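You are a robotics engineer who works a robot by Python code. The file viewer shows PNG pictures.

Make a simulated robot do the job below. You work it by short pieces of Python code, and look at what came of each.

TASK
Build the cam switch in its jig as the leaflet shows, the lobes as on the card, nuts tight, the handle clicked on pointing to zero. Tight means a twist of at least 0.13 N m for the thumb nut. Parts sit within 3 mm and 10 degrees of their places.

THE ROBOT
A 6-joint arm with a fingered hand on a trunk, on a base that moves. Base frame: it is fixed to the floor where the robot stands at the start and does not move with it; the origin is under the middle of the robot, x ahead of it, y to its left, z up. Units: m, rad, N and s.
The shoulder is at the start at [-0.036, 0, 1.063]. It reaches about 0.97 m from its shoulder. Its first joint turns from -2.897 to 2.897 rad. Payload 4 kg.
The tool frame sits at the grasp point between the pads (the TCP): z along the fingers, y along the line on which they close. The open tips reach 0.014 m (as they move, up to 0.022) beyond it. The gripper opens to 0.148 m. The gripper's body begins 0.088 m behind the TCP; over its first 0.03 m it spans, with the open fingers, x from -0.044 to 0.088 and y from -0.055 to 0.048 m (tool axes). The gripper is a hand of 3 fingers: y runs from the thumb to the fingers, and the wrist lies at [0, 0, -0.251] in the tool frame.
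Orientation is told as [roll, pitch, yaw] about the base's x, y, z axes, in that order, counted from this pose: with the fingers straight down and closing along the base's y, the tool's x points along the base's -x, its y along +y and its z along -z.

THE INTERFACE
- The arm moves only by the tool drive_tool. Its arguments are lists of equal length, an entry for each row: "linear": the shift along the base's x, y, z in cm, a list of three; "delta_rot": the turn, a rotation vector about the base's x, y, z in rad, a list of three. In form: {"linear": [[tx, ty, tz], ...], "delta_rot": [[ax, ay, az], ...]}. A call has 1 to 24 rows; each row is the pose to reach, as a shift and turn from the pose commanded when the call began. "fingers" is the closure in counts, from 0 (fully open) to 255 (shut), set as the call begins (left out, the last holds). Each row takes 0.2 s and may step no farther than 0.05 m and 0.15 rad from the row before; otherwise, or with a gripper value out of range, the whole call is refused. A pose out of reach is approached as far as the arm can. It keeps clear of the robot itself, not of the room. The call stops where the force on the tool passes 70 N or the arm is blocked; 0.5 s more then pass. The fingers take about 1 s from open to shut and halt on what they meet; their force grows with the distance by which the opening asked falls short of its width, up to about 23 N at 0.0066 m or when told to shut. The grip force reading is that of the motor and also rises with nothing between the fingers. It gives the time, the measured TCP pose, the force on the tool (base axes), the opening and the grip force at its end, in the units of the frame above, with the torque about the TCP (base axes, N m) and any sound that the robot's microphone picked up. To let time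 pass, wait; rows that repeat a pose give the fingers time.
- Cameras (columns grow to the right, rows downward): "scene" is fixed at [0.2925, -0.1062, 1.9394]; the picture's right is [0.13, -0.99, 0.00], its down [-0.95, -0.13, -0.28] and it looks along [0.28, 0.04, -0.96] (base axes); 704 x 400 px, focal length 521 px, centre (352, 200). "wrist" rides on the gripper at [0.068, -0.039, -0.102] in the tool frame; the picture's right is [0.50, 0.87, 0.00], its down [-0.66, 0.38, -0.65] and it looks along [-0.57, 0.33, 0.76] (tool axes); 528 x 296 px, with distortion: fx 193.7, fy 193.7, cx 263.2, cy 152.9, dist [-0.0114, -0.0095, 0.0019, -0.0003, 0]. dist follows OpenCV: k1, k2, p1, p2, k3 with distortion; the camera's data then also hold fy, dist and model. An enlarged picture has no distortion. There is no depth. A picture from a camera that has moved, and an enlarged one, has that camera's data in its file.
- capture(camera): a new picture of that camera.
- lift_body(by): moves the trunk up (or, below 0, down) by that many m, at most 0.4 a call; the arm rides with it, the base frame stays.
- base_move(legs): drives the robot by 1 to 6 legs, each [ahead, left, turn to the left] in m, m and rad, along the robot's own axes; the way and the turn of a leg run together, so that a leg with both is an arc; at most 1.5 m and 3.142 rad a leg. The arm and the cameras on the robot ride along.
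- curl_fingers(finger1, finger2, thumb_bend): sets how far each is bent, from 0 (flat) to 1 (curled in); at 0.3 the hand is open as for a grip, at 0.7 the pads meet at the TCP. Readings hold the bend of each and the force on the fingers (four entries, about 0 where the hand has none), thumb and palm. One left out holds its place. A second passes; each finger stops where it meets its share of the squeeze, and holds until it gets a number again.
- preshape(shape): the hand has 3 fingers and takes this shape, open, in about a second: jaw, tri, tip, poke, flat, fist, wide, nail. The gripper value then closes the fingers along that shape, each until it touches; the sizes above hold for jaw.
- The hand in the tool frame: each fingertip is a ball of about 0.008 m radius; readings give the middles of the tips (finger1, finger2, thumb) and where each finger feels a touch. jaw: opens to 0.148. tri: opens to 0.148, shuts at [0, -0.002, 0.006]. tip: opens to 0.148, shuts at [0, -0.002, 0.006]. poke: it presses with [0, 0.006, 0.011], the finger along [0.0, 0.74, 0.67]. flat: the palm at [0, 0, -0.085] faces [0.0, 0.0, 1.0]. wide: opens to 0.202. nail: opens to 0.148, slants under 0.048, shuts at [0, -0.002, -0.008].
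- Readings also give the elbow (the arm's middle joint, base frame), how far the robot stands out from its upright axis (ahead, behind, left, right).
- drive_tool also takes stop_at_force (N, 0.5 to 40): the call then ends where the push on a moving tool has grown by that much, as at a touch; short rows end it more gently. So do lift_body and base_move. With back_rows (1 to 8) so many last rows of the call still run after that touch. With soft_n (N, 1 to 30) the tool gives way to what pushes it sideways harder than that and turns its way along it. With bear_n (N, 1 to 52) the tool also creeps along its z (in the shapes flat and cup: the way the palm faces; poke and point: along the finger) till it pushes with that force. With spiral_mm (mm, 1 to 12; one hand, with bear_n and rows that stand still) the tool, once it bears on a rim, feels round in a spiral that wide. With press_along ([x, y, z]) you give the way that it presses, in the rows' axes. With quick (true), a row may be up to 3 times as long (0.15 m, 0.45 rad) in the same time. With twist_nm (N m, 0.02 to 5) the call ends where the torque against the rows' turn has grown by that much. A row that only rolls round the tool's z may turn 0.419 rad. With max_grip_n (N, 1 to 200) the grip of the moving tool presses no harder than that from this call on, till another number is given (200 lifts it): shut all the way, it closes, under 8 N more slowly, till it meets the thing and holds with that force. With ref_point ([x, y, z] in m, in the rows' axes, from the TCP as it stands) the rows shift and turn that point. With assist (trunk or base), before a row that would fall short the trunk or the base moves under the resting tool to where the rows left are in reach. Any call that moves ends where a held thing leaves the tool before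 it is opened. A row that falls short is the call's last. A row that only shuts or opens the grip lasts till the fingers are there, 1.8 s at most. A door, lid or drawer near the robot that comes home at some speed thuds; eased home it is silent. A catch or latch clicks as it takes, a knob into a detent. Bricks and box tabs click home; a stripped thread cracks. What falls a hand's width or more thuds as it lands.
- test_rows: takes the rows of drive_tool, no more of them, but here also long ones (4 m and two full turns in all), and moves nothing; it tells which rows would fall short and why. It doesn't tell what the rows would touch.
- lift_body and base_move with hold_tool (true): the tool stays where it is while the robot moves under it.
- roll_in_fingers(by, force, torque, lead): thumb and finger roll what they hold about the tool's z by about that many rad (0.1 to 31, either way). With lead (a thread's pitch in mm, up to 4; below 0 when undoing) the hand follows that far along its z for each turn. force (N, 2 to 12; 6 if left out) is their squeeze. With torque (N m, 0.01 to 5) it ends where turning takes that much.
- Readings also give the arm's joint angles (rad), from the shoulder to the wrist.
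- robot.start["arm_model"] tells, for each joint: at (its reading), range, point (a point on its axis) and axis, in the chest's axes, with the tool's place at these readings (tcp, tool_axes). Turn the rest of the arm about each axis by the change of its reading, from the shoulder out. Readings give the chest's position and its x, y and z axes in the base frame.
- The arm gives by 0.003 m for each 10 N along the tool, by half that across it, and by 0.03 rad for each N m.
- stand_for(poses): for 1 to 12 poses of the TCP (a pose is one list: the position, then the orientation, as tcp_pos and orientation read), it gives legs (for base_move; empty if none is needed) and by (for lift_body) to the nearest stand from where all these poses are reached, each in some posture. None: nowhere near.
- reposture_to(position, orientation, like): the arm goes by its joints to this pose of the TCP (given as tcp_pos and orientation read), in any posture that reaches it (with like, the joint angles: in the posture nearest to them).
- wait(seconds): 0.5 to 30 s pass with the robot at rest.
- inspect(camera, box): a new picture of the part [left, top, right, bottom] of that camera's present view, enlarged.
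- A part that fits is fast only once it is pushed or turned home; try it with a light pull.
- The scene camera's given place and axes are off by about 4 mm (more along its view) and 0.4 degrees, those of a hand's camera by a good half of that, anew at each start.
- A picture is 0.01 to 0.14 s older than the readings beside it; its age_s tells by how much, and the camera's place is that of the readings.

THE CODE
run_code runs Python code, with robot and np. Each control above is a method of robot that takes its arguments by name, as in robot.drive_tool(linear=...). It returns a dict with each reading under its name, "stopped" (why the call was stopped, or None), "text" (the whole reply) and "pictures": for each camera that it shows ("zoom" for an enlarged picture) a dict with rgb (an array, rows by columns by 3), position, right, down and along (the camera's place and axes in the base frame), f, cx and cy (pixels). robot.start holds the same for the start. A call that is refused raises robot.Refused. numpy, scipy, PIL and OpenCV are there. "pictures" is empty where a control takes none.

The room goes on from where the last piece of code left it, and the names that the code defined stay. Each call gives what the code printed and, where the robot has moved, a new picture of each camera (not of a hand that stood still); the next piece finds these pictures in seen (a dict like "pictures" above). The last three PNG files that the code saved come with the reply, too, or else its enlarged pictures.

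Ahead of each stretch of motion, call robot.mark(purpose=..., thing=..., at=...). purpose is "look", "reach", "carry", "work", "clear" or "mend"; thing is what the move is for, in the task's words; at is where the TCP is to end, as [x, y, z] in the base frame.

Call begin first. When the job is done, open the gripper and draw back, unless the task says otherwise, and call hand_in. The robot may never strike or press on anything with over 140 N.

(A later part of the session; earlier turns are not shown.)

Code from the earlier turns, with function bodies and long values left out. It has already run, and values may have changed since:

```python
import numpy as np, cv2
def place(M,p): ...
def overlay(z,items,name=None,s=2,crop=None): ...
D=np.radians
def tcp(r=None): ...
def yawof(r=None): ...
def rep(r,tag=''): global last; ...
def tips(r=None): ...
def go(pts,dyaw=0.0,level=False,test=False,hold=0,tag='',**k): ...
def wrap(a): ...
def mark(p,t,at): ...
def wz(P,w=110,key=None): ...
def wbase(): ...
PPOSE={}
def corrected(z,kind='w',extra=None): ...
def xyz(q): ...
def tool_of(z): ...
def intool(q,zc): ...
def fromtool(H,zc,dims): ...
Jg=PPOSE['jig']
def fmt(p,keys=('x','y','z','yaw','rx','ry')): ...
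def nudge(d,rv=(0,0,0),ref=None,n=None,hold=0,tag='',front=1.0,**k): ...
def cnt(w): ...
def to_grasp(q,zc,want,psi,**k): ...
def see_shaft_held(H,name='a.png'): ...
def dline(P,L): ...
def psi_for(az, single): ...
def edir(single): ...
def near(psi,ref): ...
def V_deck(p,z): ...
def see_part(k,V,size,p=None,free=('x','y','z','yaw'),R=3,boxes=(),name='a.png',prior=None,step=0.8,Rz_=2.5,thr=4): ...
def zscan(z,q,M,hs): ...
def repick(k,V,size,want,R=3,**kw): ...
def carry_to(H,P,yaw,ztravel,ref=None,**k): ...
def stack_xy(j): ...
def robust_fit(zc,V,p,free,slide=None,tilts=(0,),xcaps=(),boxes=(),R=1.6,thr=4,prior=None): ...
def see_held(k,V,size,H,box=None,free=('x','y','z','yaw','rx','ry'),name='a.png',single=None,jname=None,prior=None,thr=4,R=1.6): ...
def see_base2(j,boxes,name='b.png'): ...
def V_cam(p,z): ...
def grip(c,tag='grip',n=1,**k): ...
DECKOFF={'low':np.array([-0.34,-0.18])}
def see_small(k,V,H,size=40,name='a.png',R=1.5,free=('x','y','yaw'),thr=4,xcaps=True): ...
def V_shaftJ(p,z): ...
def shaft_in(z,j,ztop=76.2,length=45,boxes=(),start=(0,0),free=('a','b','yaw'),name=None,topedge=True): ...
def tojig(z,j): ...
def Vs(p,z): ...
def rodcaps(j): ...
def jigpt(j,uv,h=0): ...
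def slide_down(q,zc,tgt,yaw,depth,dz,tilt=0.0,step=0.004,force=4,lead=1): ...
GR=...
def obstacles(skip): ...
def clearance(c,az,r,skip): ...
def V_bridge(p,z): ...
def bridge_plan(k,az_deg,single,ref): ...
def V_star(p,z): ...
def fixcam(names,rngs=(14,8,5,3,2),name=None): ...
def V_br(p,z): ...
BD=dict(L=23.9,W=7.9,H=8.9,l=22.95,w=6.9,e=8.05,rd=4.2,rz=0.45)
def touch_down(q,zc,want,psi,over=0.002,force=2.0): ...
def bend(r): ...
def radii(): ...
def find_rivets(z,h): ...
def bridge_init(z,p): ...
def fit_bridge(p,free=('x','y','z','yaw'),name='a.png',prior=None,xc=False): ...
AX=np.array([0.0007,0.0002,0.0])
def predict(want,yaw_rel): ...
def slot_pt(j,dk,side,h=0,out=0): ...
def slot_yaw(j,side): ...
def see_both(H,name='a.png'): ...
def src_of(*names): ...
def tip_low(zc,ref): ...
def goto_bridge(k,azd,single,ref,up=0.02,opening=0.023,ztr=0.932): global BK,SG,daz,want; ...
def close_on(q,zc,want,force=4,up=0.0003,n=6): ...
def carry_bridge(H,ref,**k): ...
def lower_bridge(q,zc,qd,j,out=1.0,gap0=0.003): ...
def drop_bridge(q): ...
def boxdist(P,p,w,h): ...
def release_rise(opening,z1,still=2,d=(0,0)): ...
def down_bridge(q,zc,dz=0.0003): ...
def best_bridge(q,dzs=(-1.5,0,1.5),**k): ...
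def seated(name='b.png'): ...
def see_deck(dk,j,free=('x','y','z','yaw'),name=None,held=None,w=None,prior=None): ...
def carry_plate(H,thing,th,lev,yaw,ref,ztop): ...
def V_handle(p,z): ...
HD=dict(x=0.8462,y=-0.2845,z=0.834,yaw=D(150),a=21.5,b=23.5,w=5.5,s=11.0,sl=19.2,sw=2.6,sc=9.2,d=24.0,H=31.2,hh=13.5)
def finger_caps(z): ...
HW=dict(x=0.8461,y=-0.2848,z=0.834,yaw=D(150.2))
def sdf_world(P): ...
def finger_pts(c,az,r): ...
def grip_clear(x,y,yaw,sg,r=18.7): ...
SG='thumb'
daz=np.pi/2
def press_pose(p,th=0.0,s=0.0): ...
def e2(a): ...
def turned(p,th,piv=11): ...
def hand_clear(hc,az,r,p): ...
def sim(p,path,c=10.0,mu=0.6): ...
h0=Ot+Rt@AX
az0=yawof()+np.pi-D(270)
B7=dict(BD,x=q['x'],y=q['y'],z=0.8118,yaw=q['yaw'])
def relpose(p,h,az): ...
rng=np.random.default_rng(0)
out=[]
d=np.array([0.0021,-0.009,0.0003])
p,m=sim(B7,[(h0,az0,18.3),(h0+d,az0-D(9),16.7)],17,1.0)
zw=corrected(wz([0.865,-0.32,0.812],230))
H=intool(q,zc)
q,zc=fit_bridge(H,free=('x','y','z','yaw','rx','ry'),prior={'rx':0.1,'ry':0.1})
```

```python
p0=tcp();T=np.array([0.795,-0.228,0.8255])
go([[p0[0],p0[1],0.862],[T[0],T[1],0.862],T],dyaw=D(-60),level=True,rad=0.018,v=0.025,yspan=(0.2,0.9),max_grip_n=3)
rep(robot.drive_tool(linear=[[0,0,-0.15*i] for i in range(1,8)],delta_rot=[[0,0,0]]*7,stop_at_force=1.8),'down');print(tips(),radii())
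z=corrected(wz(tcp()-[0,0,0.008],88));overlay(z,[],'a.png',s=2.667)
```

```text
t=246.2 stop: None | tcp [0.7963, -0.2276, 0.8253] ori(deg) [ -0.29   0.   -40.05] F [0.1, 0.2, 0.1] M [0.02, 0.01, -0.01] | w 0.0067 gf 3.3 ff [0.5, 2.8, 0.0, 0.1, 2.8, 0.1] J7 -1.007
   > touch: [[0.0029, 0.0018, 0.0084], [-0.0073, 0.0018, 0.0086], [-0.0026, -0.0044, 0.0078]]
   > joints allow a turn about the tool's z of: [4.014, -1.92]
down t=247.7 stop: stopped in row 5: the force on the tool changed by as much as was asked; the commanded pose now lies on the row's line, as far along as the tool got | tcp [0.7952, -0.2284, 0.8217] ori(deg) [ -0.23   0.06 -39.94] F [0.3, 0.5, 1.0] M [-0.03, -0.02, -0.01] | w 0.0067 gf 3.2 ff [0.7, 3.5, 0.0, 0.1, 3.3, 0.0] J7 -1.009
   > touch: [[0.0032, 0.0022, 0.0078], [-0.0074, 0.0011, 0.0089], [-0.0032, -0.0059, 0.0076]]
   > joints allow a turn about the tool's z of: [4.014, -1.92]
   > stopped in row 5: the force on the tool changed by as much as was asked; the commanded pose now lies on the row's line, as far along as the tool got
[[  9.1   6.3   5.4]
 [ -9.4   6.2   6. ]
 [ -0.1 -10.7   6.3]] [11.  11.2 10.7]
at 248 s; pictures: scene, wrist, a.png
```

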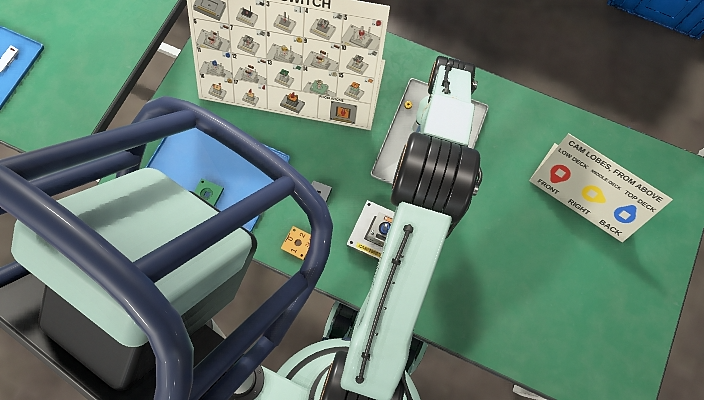

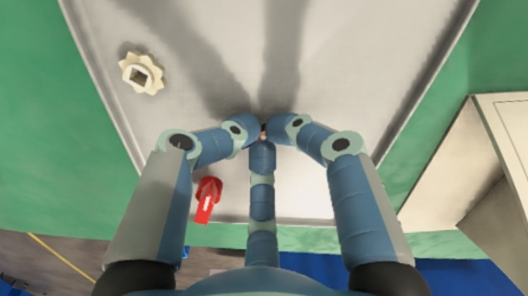

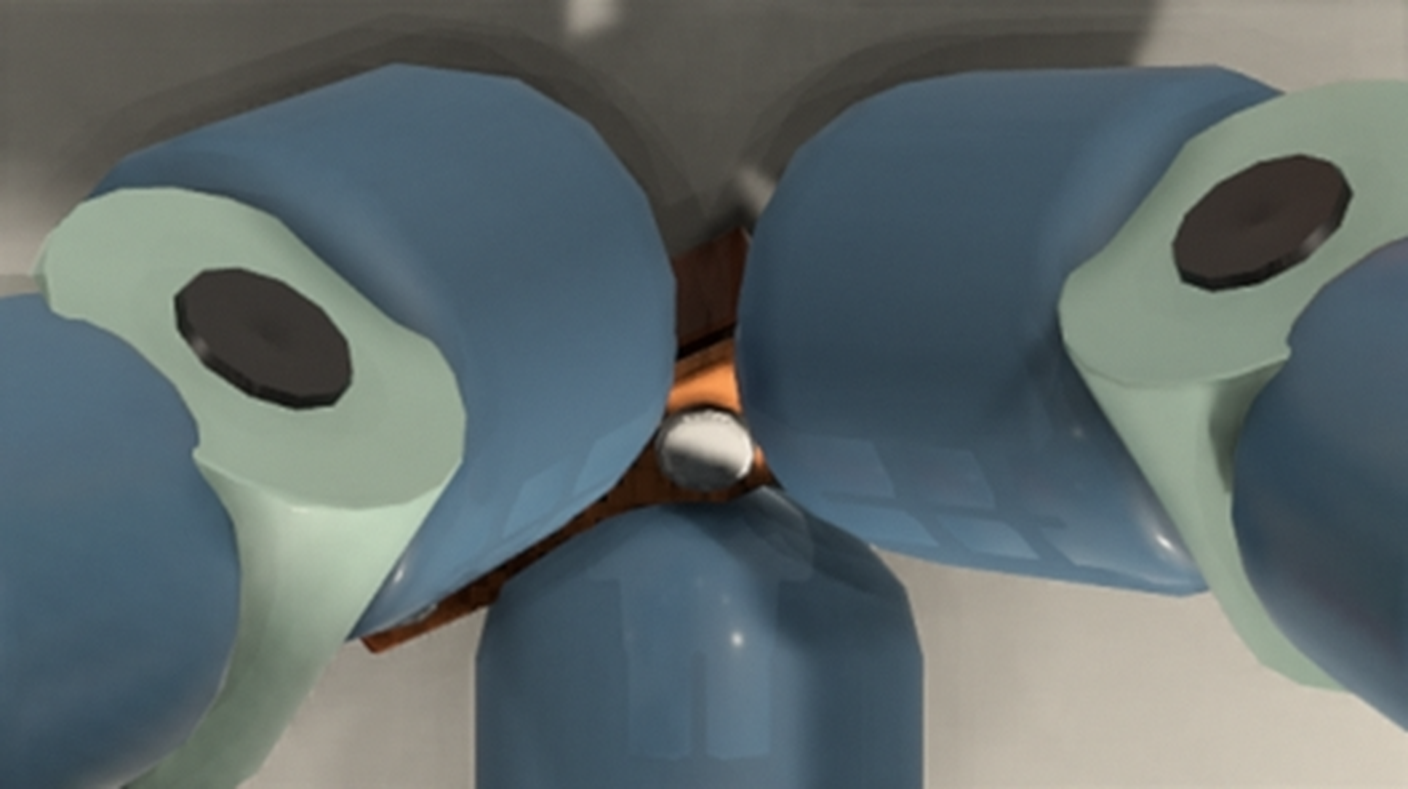

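```python
print(tcp(),np.degrees(yawof()),tips(),radii())
SIDE=-1
mark('mend','contact bridge',tcp())
rep(robot.drive_tool(linear=[[0,0,0],[0,0,0.05],[0,0,0.1]],delta_rot=[[0,0,0]]*3,fingers=cnt(0.030)),'open');print(tips(),radii())
print(PPOSE['br6'])
z=wbase();
from PIL import Image
Image.fromarray(z['rgb']).save('b.png')
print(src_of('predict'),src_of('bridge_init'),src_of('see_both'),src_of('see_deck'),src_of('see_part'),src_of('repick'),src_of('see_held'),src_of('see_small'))
```

```text
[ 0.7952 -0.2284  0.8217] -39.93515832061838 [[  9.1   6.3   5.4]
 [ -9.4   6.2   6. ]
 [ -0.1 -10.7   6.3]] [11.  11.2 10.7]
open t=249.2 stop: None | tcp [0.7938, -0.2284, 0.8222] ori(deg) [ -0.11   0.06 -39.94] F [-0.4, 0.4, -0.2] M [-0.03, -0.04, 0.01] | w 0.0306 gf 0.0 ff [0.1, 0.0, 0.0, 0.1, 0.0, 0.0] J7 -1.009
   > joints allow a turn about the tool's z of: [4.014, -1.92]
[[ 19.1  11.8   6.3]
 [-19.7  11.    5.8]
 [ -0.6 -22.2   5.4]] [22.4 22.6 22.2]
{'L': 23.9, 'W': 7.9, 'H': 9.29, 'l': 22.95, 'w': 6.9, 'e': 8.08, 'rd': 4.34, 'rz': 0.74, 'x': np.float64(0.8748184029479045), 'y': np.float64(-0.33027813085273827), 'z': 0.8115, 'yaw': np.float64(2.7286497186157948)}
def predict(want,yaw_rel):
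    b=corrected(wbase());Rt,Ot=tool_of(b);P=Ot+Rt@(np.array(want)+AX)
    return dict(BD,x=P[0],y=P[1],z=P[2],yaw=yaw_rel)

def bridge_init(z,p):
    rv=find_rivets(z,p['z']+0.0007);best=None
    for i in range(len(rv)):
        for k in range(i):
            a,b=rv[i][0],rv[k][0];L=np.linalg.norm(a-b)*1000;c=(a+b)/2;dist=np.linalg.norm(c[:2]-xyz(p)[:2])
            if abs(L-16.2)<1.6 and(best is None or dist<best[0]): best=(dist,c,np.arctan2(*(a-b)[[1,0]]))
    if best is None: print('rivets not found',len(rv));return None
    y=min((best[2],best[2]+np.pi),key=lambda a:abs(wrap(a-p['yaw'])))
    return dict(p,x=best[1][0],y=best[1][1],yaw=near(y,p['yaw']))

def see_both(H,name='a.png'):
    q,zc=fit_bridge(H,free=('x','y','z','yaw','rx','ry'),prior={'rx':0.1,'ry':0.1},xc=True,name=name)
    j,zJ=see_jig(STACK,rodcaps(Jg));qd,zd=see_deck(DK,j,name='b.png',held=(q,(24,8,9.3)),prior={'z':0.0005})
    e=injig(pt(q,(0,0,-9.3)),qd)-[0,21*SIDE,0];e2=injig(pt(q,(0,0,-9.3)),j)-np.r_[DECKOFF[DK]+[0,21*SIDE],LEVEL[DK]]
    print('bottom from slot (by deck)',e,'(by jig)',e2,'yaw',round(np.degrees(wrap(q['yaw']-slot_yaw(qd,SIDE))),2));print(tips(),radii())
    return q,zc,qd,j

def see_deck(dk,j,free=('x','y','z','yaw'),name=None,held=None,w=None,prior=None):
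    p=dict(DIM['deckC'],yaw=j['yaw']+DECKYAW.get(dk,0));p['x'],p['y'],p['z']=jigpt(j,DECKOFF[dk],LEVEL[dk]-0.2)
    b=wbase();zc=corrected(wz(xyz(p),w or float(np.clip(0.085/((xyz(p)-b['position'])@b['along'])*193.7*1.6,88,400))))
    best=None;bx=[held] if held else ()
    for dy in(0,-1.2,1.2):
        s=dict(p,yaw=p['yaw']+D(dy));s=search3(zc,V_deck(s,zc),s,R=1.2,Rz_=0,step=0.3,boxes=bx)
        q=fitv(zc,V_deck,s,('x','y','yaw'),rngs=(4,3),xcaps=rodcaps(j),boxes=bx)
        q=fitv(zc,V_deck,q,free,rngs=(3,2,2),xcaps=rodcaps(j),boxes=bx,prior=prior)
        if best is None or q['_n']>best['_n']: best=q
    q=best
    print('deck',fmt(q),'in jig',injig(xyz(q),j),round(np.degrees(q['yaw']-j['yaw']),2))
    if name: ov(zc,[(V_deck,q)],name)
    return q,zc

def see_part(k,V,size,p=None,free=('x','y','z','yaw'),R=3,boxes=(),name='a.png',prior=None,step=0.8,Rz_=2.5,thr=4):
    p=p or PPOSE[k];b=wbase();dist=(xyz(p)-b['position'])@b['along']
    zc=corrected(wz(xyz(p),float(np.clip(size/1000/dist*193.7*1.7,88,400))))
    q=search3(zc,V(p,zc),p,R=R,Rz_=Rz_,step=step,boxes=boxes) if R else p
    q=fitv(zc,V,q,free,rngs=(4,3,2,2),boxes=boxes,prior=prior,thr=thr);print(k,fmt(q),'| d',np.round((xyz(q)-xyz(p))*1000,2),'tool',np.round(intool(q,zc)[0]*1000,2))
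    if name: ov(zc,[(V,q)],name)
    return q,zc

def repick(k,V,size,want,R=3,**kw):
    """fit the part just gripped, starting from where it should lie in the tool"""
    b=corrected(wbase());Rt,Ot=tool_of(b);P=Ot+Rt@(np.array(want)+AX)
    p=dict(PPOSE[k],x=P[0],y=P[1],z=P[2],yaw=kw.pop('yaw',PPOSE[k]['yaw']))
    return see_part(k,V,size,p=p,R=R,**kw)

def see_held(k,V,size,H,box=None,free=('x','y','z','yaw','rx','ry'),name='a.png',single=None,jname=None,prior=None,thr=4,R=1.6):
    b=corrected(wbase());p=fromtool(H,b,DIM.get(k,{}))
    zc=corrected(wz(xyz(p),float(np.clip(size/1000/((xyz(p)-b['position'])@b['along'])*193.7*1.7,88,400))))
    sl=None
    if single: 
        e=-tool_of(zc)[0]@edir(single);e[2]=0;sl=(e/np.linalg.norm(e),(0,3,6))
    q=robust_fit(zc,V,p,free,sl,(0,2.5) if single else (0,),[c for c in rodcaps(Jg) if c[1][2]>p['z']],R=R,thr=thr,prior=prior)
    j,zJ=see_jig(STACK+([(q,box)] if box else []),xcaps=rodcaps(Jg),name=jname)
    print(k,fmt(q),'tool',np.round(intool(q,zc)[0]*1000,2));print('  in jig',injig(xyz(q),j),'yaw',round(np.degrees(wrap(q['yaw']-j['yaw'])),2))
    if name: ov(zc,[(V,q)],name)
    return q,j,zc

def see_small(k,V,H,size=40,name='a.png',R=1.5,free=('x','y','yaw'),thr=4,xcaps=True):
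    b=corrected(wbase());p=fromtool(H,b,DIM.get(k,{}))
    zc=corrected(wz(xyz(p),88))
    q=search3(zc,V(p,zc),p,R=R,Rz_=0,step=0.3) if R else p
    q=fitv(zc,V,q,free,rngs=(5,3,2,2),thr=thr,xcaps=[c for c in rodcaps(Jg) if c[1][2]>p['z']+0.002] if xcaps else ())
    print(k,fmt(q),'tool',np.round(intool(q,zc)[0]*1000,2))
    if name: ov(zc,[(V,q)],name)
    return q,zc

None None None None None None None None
at 249 s; pictures: scene, wrist, b.png
```

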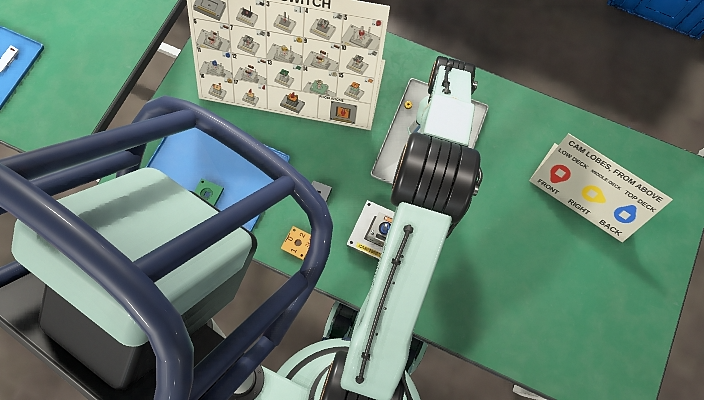

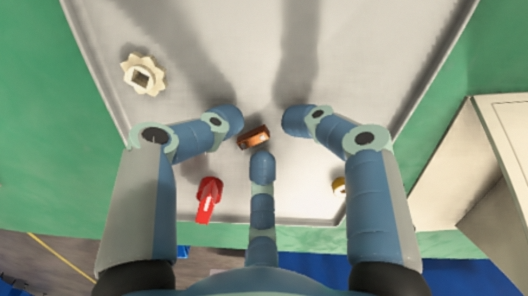

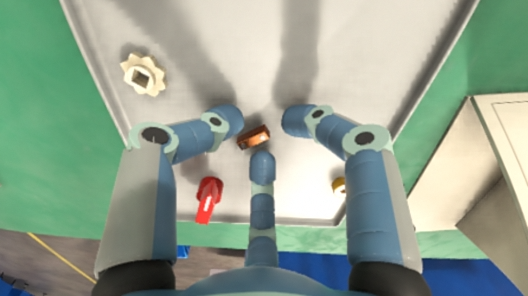

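```python
b=corrected(wbase());Rt,Ot=tool_of(b)
P=Ot+Rt@(np.array([-0.0075,-0.0043,0.0085])+AX);print(P)
p=dict(BD,x=P[0],y=P[1],z=0.8115,yaw=D(112))
q,zc=fit_bridge(p)
print(np.degrees(psi_for(q['yaw']+daz,'thumb')),np.degrees(yawof()),AX)
```

```text
[ 0.7971 -0.2364  0.8143]
bridge x=0.79897 y=-0.23682 z=0.81385 yaw=109.81d n=81/90 med=0.29 sd=[0.14 0.04 0.17 0.18] | tool [-8.51 -3.18  8.93] toward single 3.18 along -8.51
289.8056787859116 -39.93515832061838 [0.0007 0.0002 0.    ]
at 249 s; pictures: a.png
```

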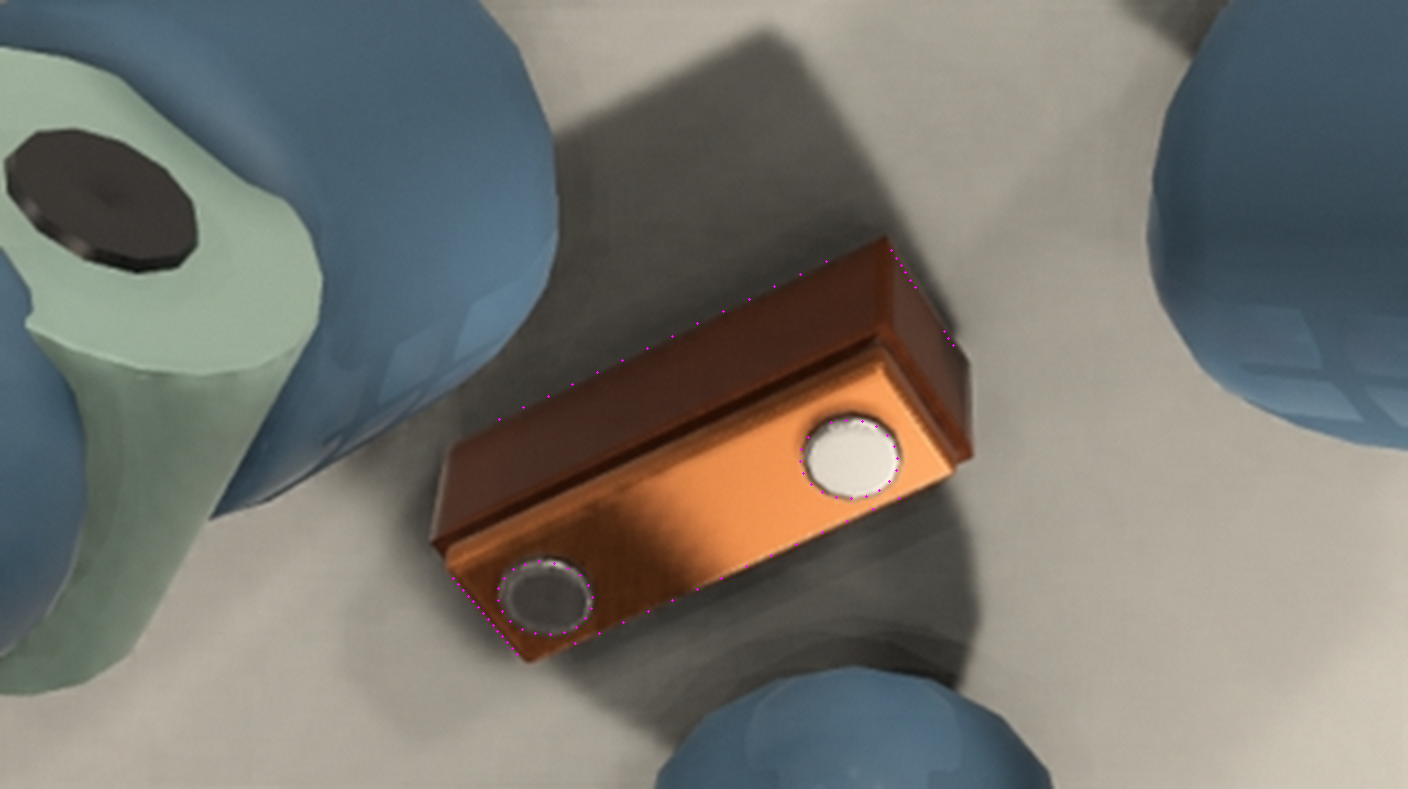

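```python
SG='thumb';daz=np.pi/2;want=edir(SG)*0.0043+[0,0,0.0068]
mark('reach','contact bridge',xyz(q)+[0,0,0.007])
to_grasp(q,zc,want+[0,0,0.0004],near(psi_for(q['yaw']+daz,SG),yawof()),n=6,front=0.8,stop_at_force=2.5,fingers=cnt(0.024))
q,zc=fit_bridge(predict(want,q['yaw']));print('want',(want+AX)*1000,np.degrees(wrap(psi_for(q['yaw']+daz,SG)-yawof())));print(tips(),radii())
```

```text
nudge mm [ 8.54 -7.2  -1.73] deg [  0.    0.  -30.2]
 t=250.8 stop: None | tcp [0.8033, -0.234, 0.8208] ori(deg) [ -0.29   0.   -70.13] F [0.6, 0.7, 0.3] M [0.01, 0.01, -0.03] | w 0.0225 gf 0.1 ff [0.0, 0.0, 0.1, 0.1, 0.0, 0.1] J7 -0.492
   > joints allow a turn about the tool's z of: [3.491, -2.443]
bridge x=0.80110 y=-0.23639 z=0.81311 yaw=109.71d n=87/91 med=0.22 sd=[0.06 0.05 0.12 0.14] | tool [-0.04 -4.4   7.03] toward single 4.40 along -0.04
want [ 0.7 -4.1  6.8] -0.1611012581551328
[[ 17.1  10.4   5.8]
 [-16.9   9.7   5.9]
 [  0.1 -19.8   6. ]] [20.  19.5 19.8]
at 251 s; pictures: scene, wrist, a.png
```

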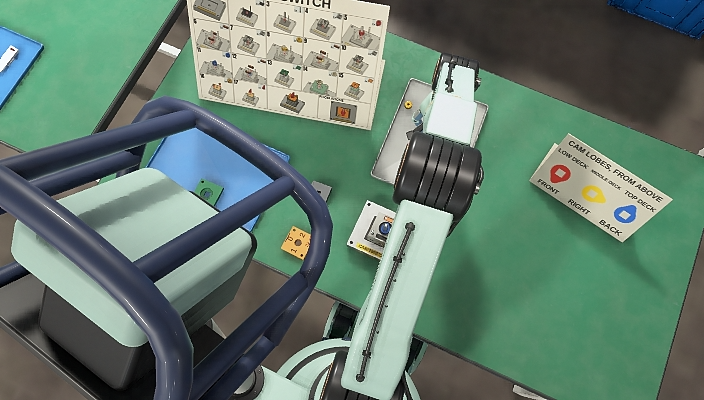

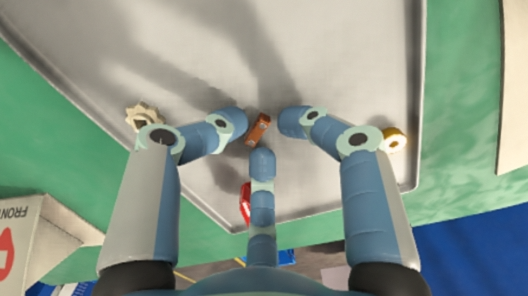

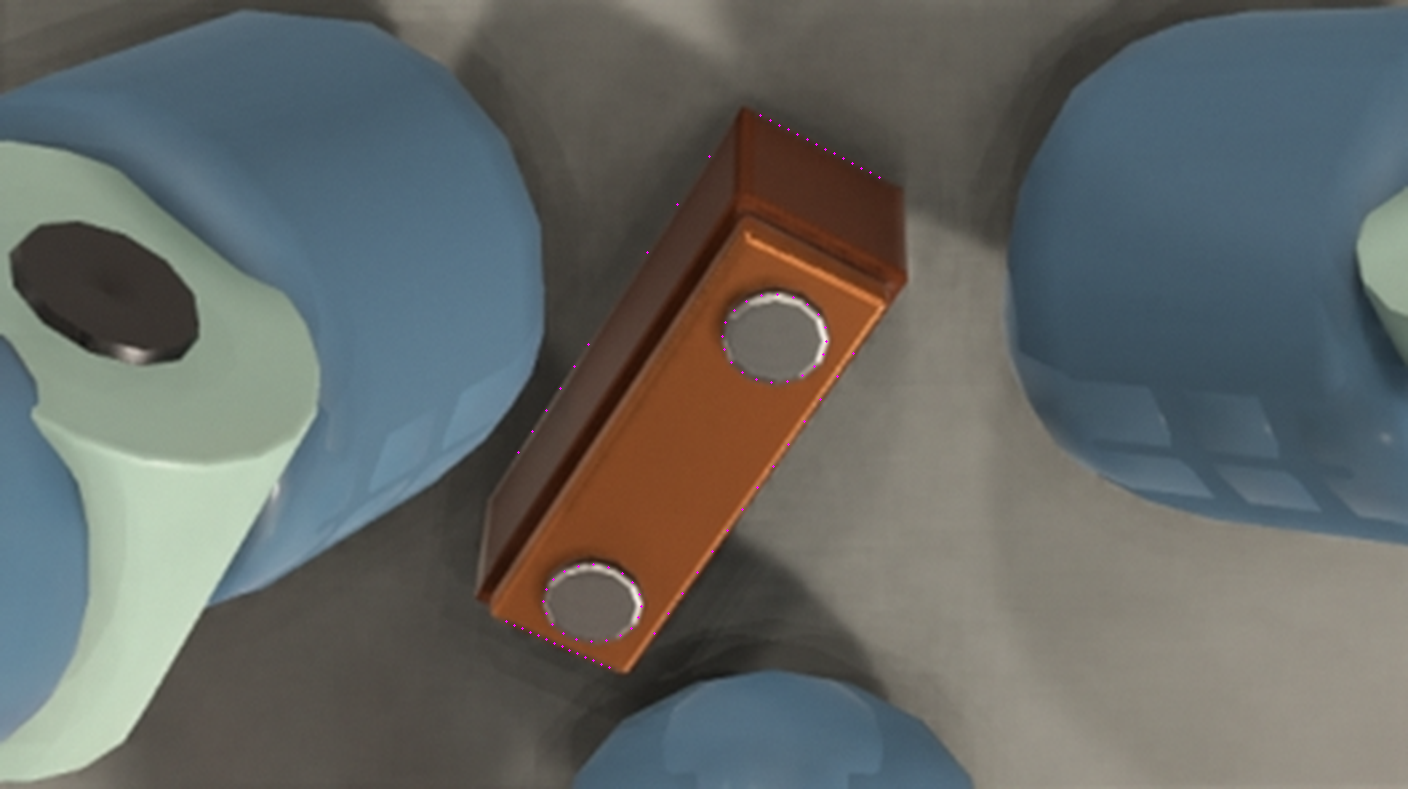

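```python
H=close_on(q,zc,want,force=4,up=-0.0005)
q,zc=fit_bridge(H,free=('x','y','z','yaw','rx','ry'),prior={'rx':0.1,'ry':0.1})
```

```text
shift [-0.032  -0.7998 -0.5   ]
grip t=252.7 stop: None | tcp [0.8032, -0.2344, 0.8206] ori(deg) [ -0.34  -0.06 -70.07] F [-0.3, 0.5, 0.4] M [0.03, 0.02, 0.02] | w 0.0063 gf 4.4 ff [3.0, 3.1, 0.1, 0.0, 5.5, 0.0] J7 -0.497
   > mean force: [-0.26, -0.12, 0.99]
   > touch: [[0.0078, 0.0005, 0.0072], [-0.0072, 0.001, 0.0071], [0.0, -0.008, 0.0077]]
   > joints allow a turn about the tool's z of: [3.491, -2.443]
[[  8.2   5.9   4.5]
 [ -7.5   5.2   5. ]
 [ -0.7 -13.    6.3]] [10.1  9.1 13. ]
bridge x=0.80021 y=-0.23560 z=0.81395 yaw=109.99d rx=0.08d ry=-0.24d n=50/50 med=0.12 sd=[0.07 0.06 0.14 0.21 0.22 0.36] | tool [ 0.77 -3.44  7.14] toward single 3.44 along 0.77
at 253 s; pictures: scene, wrist, a.png
```

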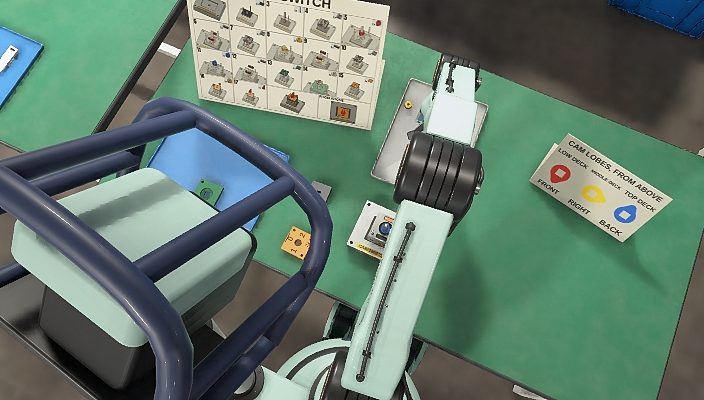

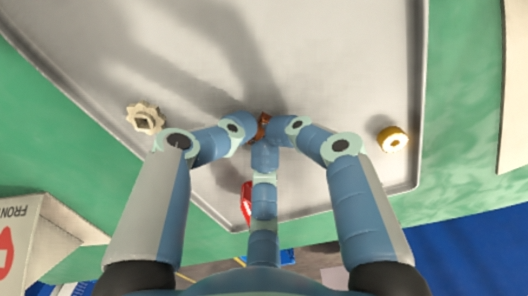

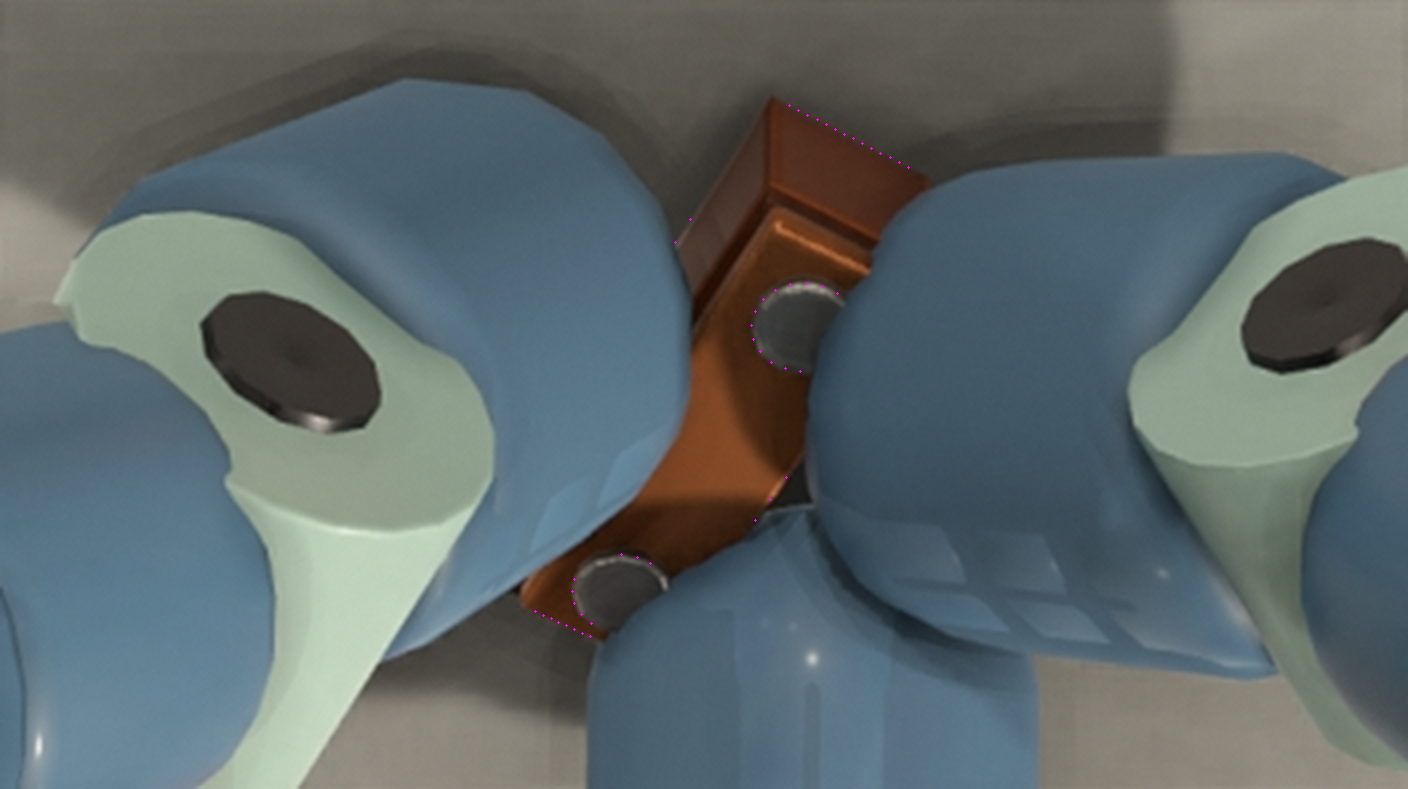

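```python
H=intool(q,zc);DK='top';SIDE=-1
mark('carry','contact bridge',slot_pt(Jg,DK,SIDE,9.3,1.0)+[0,0,0.006])
nudge([0,0,0.008],n=3,max_grip_n=4);print(tips(),radii())
q,zc=fit_bridge(H,free=('x','y','z','yaw','rx','ry'),prior={'rx':0.1,'ry':0.1})
```

```text
nudge mm [0. 0. 8.] deg [0. 0. 0.]
 t=253.6 stop: None | tcp [0.8036, -0.2364, 0.8292] ori(deg) [ -0.23  -0.06 -70.07] F [1.0, 0.2, -0.8] M [-0.04, -0.01, 0.01] | w 0.0062 gf 4.2 ff [2.8, 2.9, 0.1, 0.1, 4.9, 0.0] J7 -0.497
   > touch: [[0.006, 0.0008, 0.0074], [-0.0064, 0.0006, 0.0077], [-0.0002, -0.0087, 0.008]]
   > joints allow a turn about the tool's z of: [3.491, -2.443]
[[  7.5   5.8   5.4]
 [ -7.5   5.2   5. ]
 [ -0.7 -13.    6.3]] [ 9.4  9.1 13. ]
bridge x=0.80006 y=-0.23631 z=0.82187 yaw=109.89d rx=0.93d ry=-1.90d n=44/51 med=0.12 sd=[0.07 0.06 0.15 0.22 0.25 0.28] | tool [ 0.99 -3.62  7.23] toward single 3.62 along 0.99
at 254 s; pictures: scene, wrist, a.png
```

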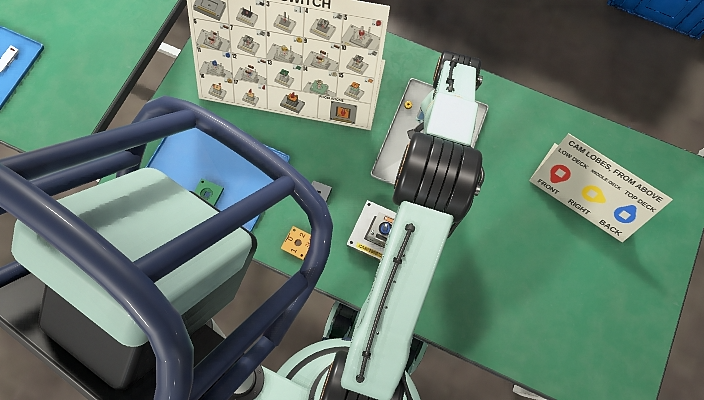

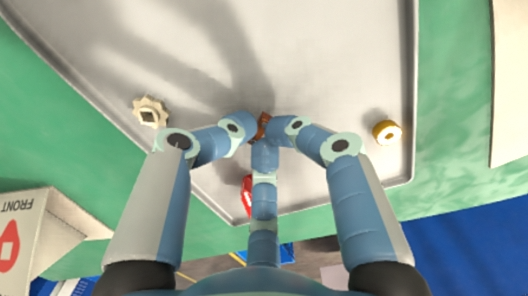

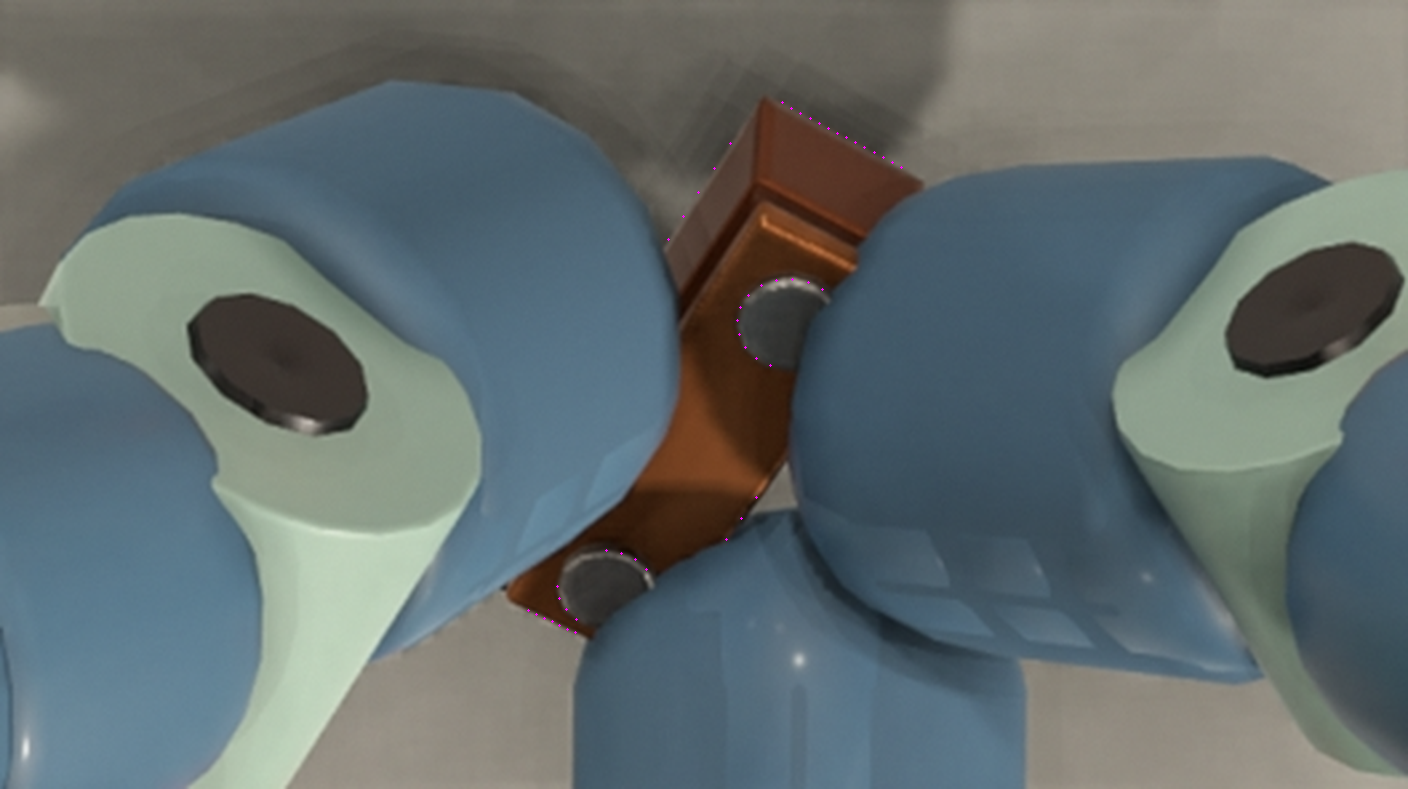

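```python
import time
H=intool(q,zc)
for i in range(2):
    time.sleep(2.0)
    q,zc=fit_bridge(H,free=('x','y','z','yaw','rx','ry'),prior={'rx':0.1,'ry':0.1})
r=robot.capture(camera='wrist');print(r['text'][:900])
```

```text
bridge x=0.80005 y=-0.23629 z=0.82189 yaw=109.92d rx=0.96d ry=-1.95d n=43/50 med=0.13 sd=[0.07 0.06 0.15 0.22 0.23 0.28] | tool [ 1.01 -3.63  7.21] toward single 3.63 along 1.01
bridge x=0.80005 y=-0.23630 z=0.82188 yaw=109.92d rx=0.94d ry=-1.94d n=43/50 med=0.13 sd=[0.07 0.06 0.15 0.22 0.23 0.28] | tool [ 1.   -3.62  7.22] toward single 3.62 along 1.00
taken
at 254 s; pictures: a.png
```

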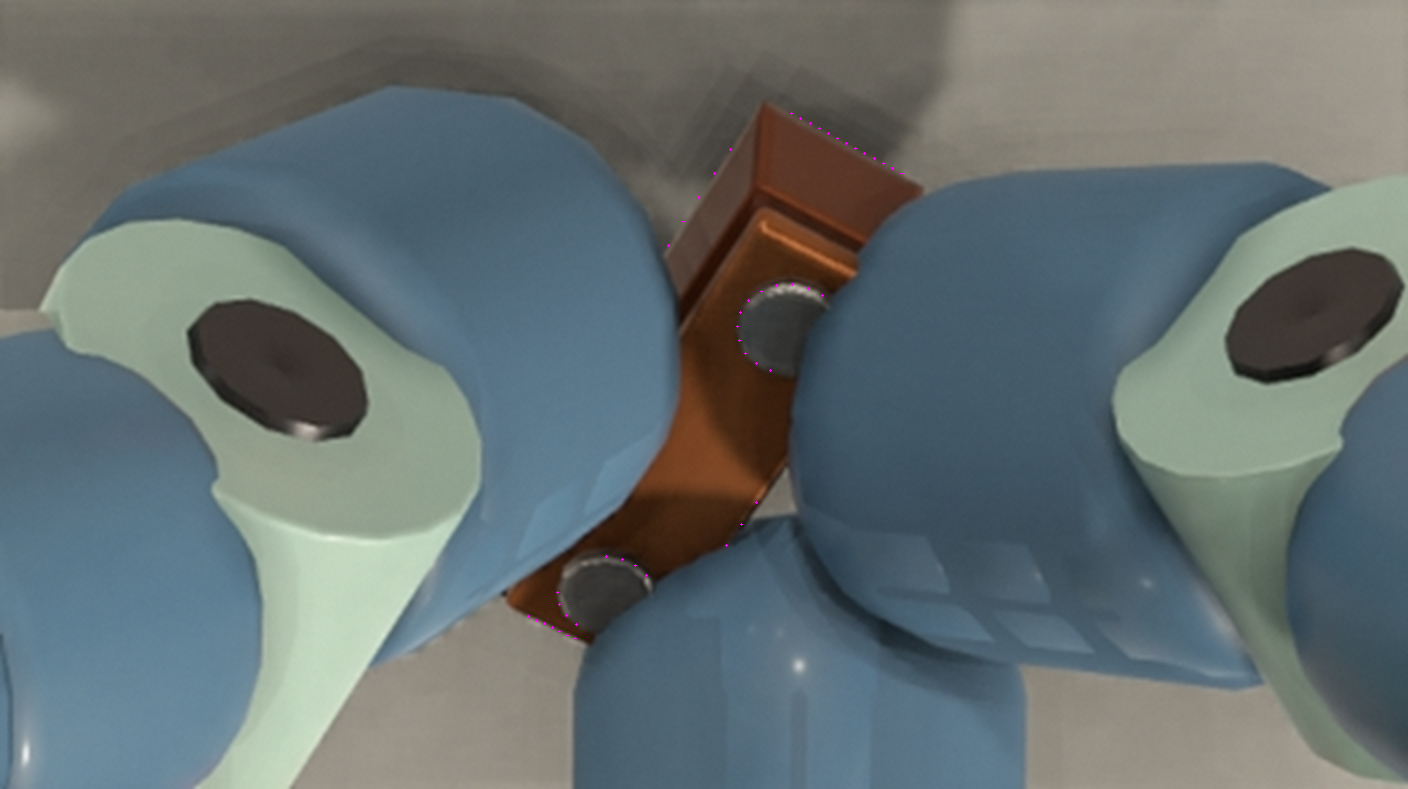

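```python
H=intool(q,zc);DECKOFF['top']=np.array([-0.3,0.6])
q,zc,qd,j=carry_bridge(H,-107,max_grip_n=3)
```

```text
to [ 0.5262 -0.1427  0.9287] -106.90159971176568
 t=256.4 stop: None | tcp [0.5249, -0.1419, 0.9272] ori(deg) [   0.29   -0.17 -107.09] F [-0.4, -0.1, 0.5] M [0.0, -0.03, 0.02] | w 0.0072 gf 3.1 ff [2.0, 2.2, 0.0, 0.1, 3.7, 0.0] J7 0.365
   > touch: [[0.0073, 0.0003, 0.0067], [-0.0065, 0.0014, 0.0072], [0.0003, -0.0068, 0.0081]]
   > joints allow a turn about the tool's z of: [2.618, -3.316]
bridge x=0.52299 y=-0.14135 z=0.92000 yaw=73.44d rx=-3.28d ry=-3.47d n=37/48 med=0.23 sd=[0.04 0.11 0.18 0.29 0.28 0.34] | tool [ 1.11 -3.2   7.61] toward single 3.20 along 1.11
jig x=0.54424 y=-0.14587 z=0.82563 yaw=-106.80d n=196/207 med=0.10 sd=[0.03 0.04 0.13 0.04]
in jig [  1.82 -21.65  94.37] 0.2435497976381772
[[  8.3   5.7   4.3]
 [ -7.5   5.2   5. ]
 [ -0.7 -13.    6.3]] [10.   9.1 13. ]
deck x=0.54474 y=-0.14612 z=0.87486 yaw=-107.03d n=144/150 med=0.12 sd=[0.03 0.05 0.12 0.05] in jig [ 0.1   0.55 49.23] -0.23
at 256 s; pictures: scene, wrist, a.png, b.png
```

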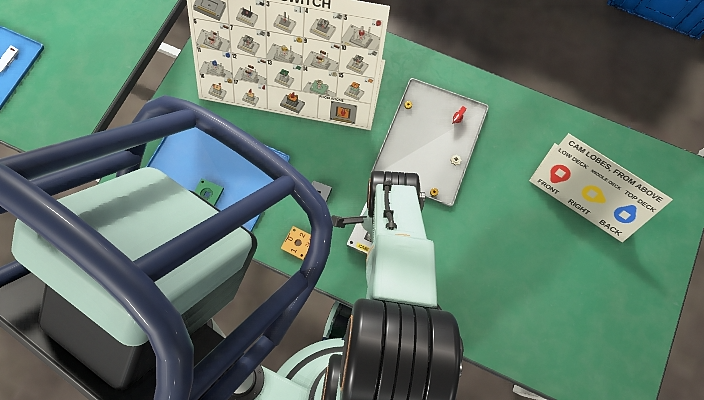

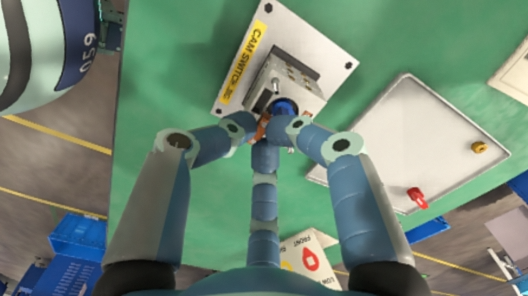

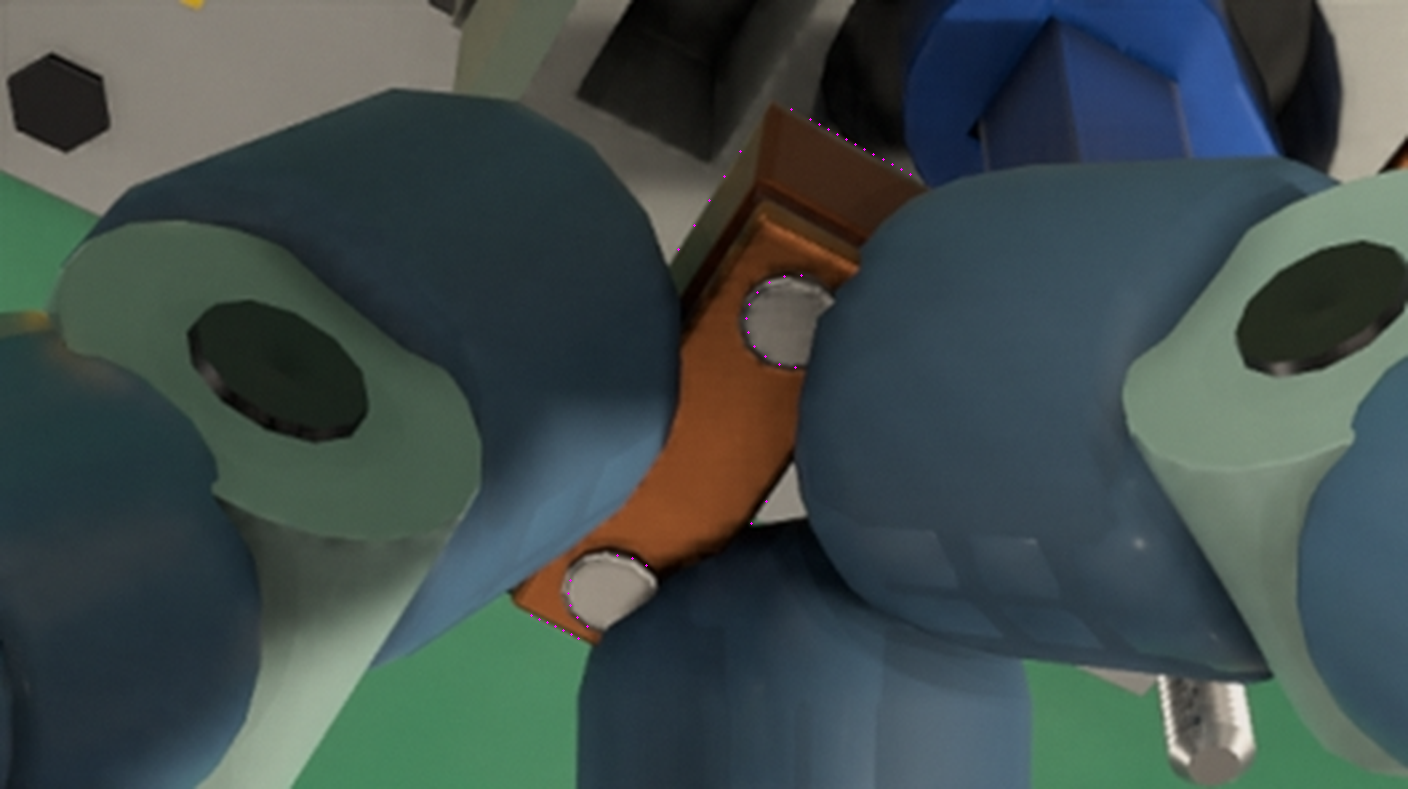

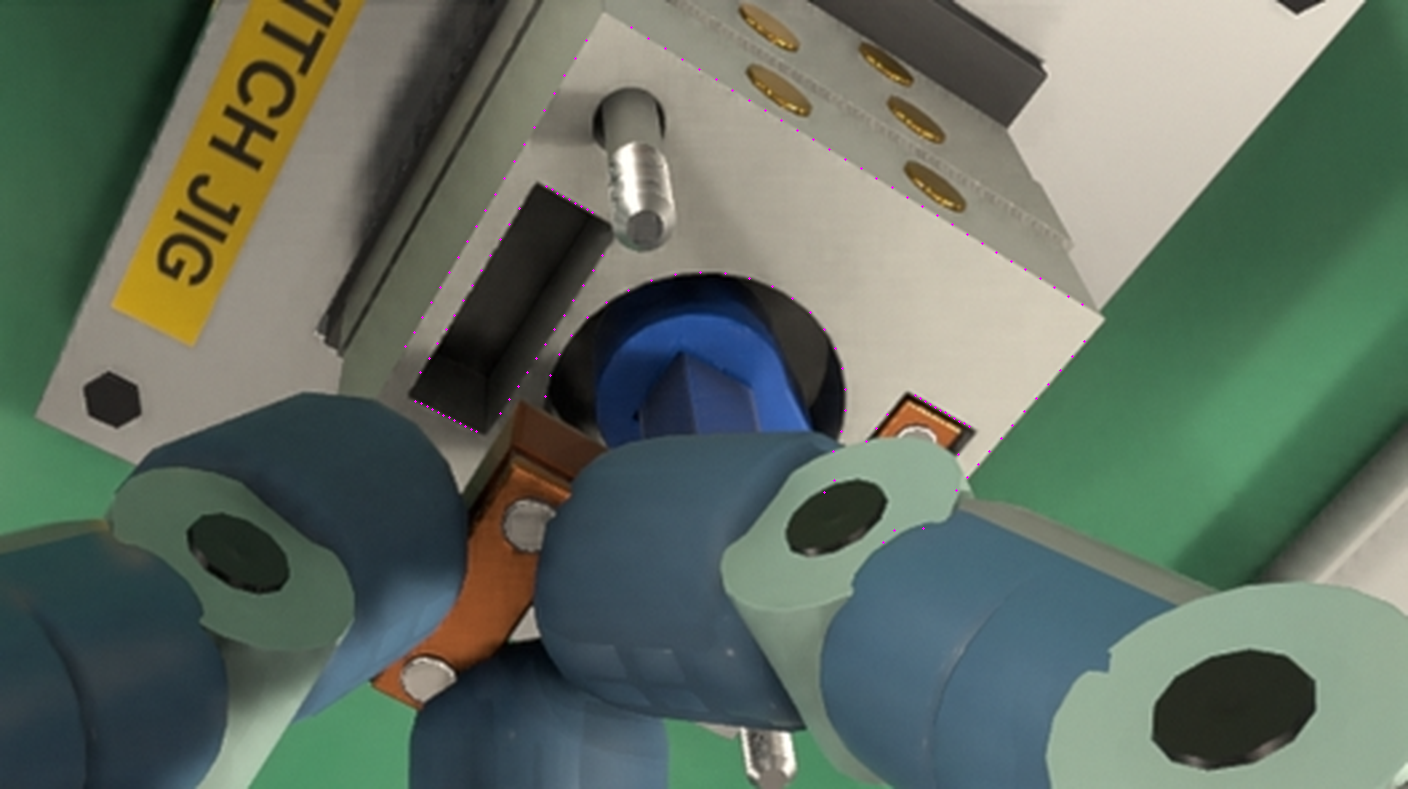

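```python
q0=fromtool(H,zc,BD);print(fmt(q0))
q0=dict(q0);q0['x']=(q0['x']+q['x'])/2;q0['y']=(q0['y']+q['y'])/2
q,zc,qd,j=lower_bridge(q0,zc,qd,j,out=0,gap0=0.0035)
```

```text
x=0.52255 y=-0.14133 z=0.92039 yaw=72.97d rx=-0.74d ry=-2.45d
nudge mm [  2.17   1.2  -32.89] deg [ 0.74  2.45 -0.01]
 t=257.7 stop: None | tcp [0.5282, -0.1414, 0.895] ori(deg) [  -2.06    0.06 -107.2 ] F [-0.4, -0.1, -0.2] M [0.01, -0.01, -0.02] | w 0.0072 gf 3.3 ff [2.1, 2.3, 0.0, 0.0, 3.7, 0.0] J7 0.342
   > touch: [[0.0064, 0.0018, 0.007], [-0.0057, 0.0012, 0.0077], [-0.0001, -0.0065, 0.0075]]
   > joints allow a turn about the tool's z of: [2.618, -3.316]
bridge x=0.52576 y=-0.13844 z=0.88608 yaw=73.33d rx=-1.84d ry=-1.24d n=30/35 med=0.17 sd=[0.04 0.17 0.28 0.29 0.34 0.36] | tool [ 0.89 -3.13  8.06] toward single 3.13 along 0.89
jig x=0.54442 y=-0.14495 z=0.82541 yaw=-106.82d n=181/183 med=0.09 sd=[0.03 0.04 0.12 0.04]
deck x=0.54481 y=-0.14517 z=0.87457 yaw=-106.99d n=44/51 med=0.17 sd=[0.05 0.11 0.23 0.1 ] in jig [ 0.09  0.44 49.16] -0.18
bottom from slot (by deck) [-0.64  1.1   2.22] (by jig) [-0.71  0.98  1.98] yaw 0.33
[[  8.3   5.7   4.3]
 [ -7.5   5.2   5. ]
 [ -0.7 -13.    6.3]] [10.   9.1 13. ]
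at 258 s; pictures: scene, wrist, a.png, b.png
```

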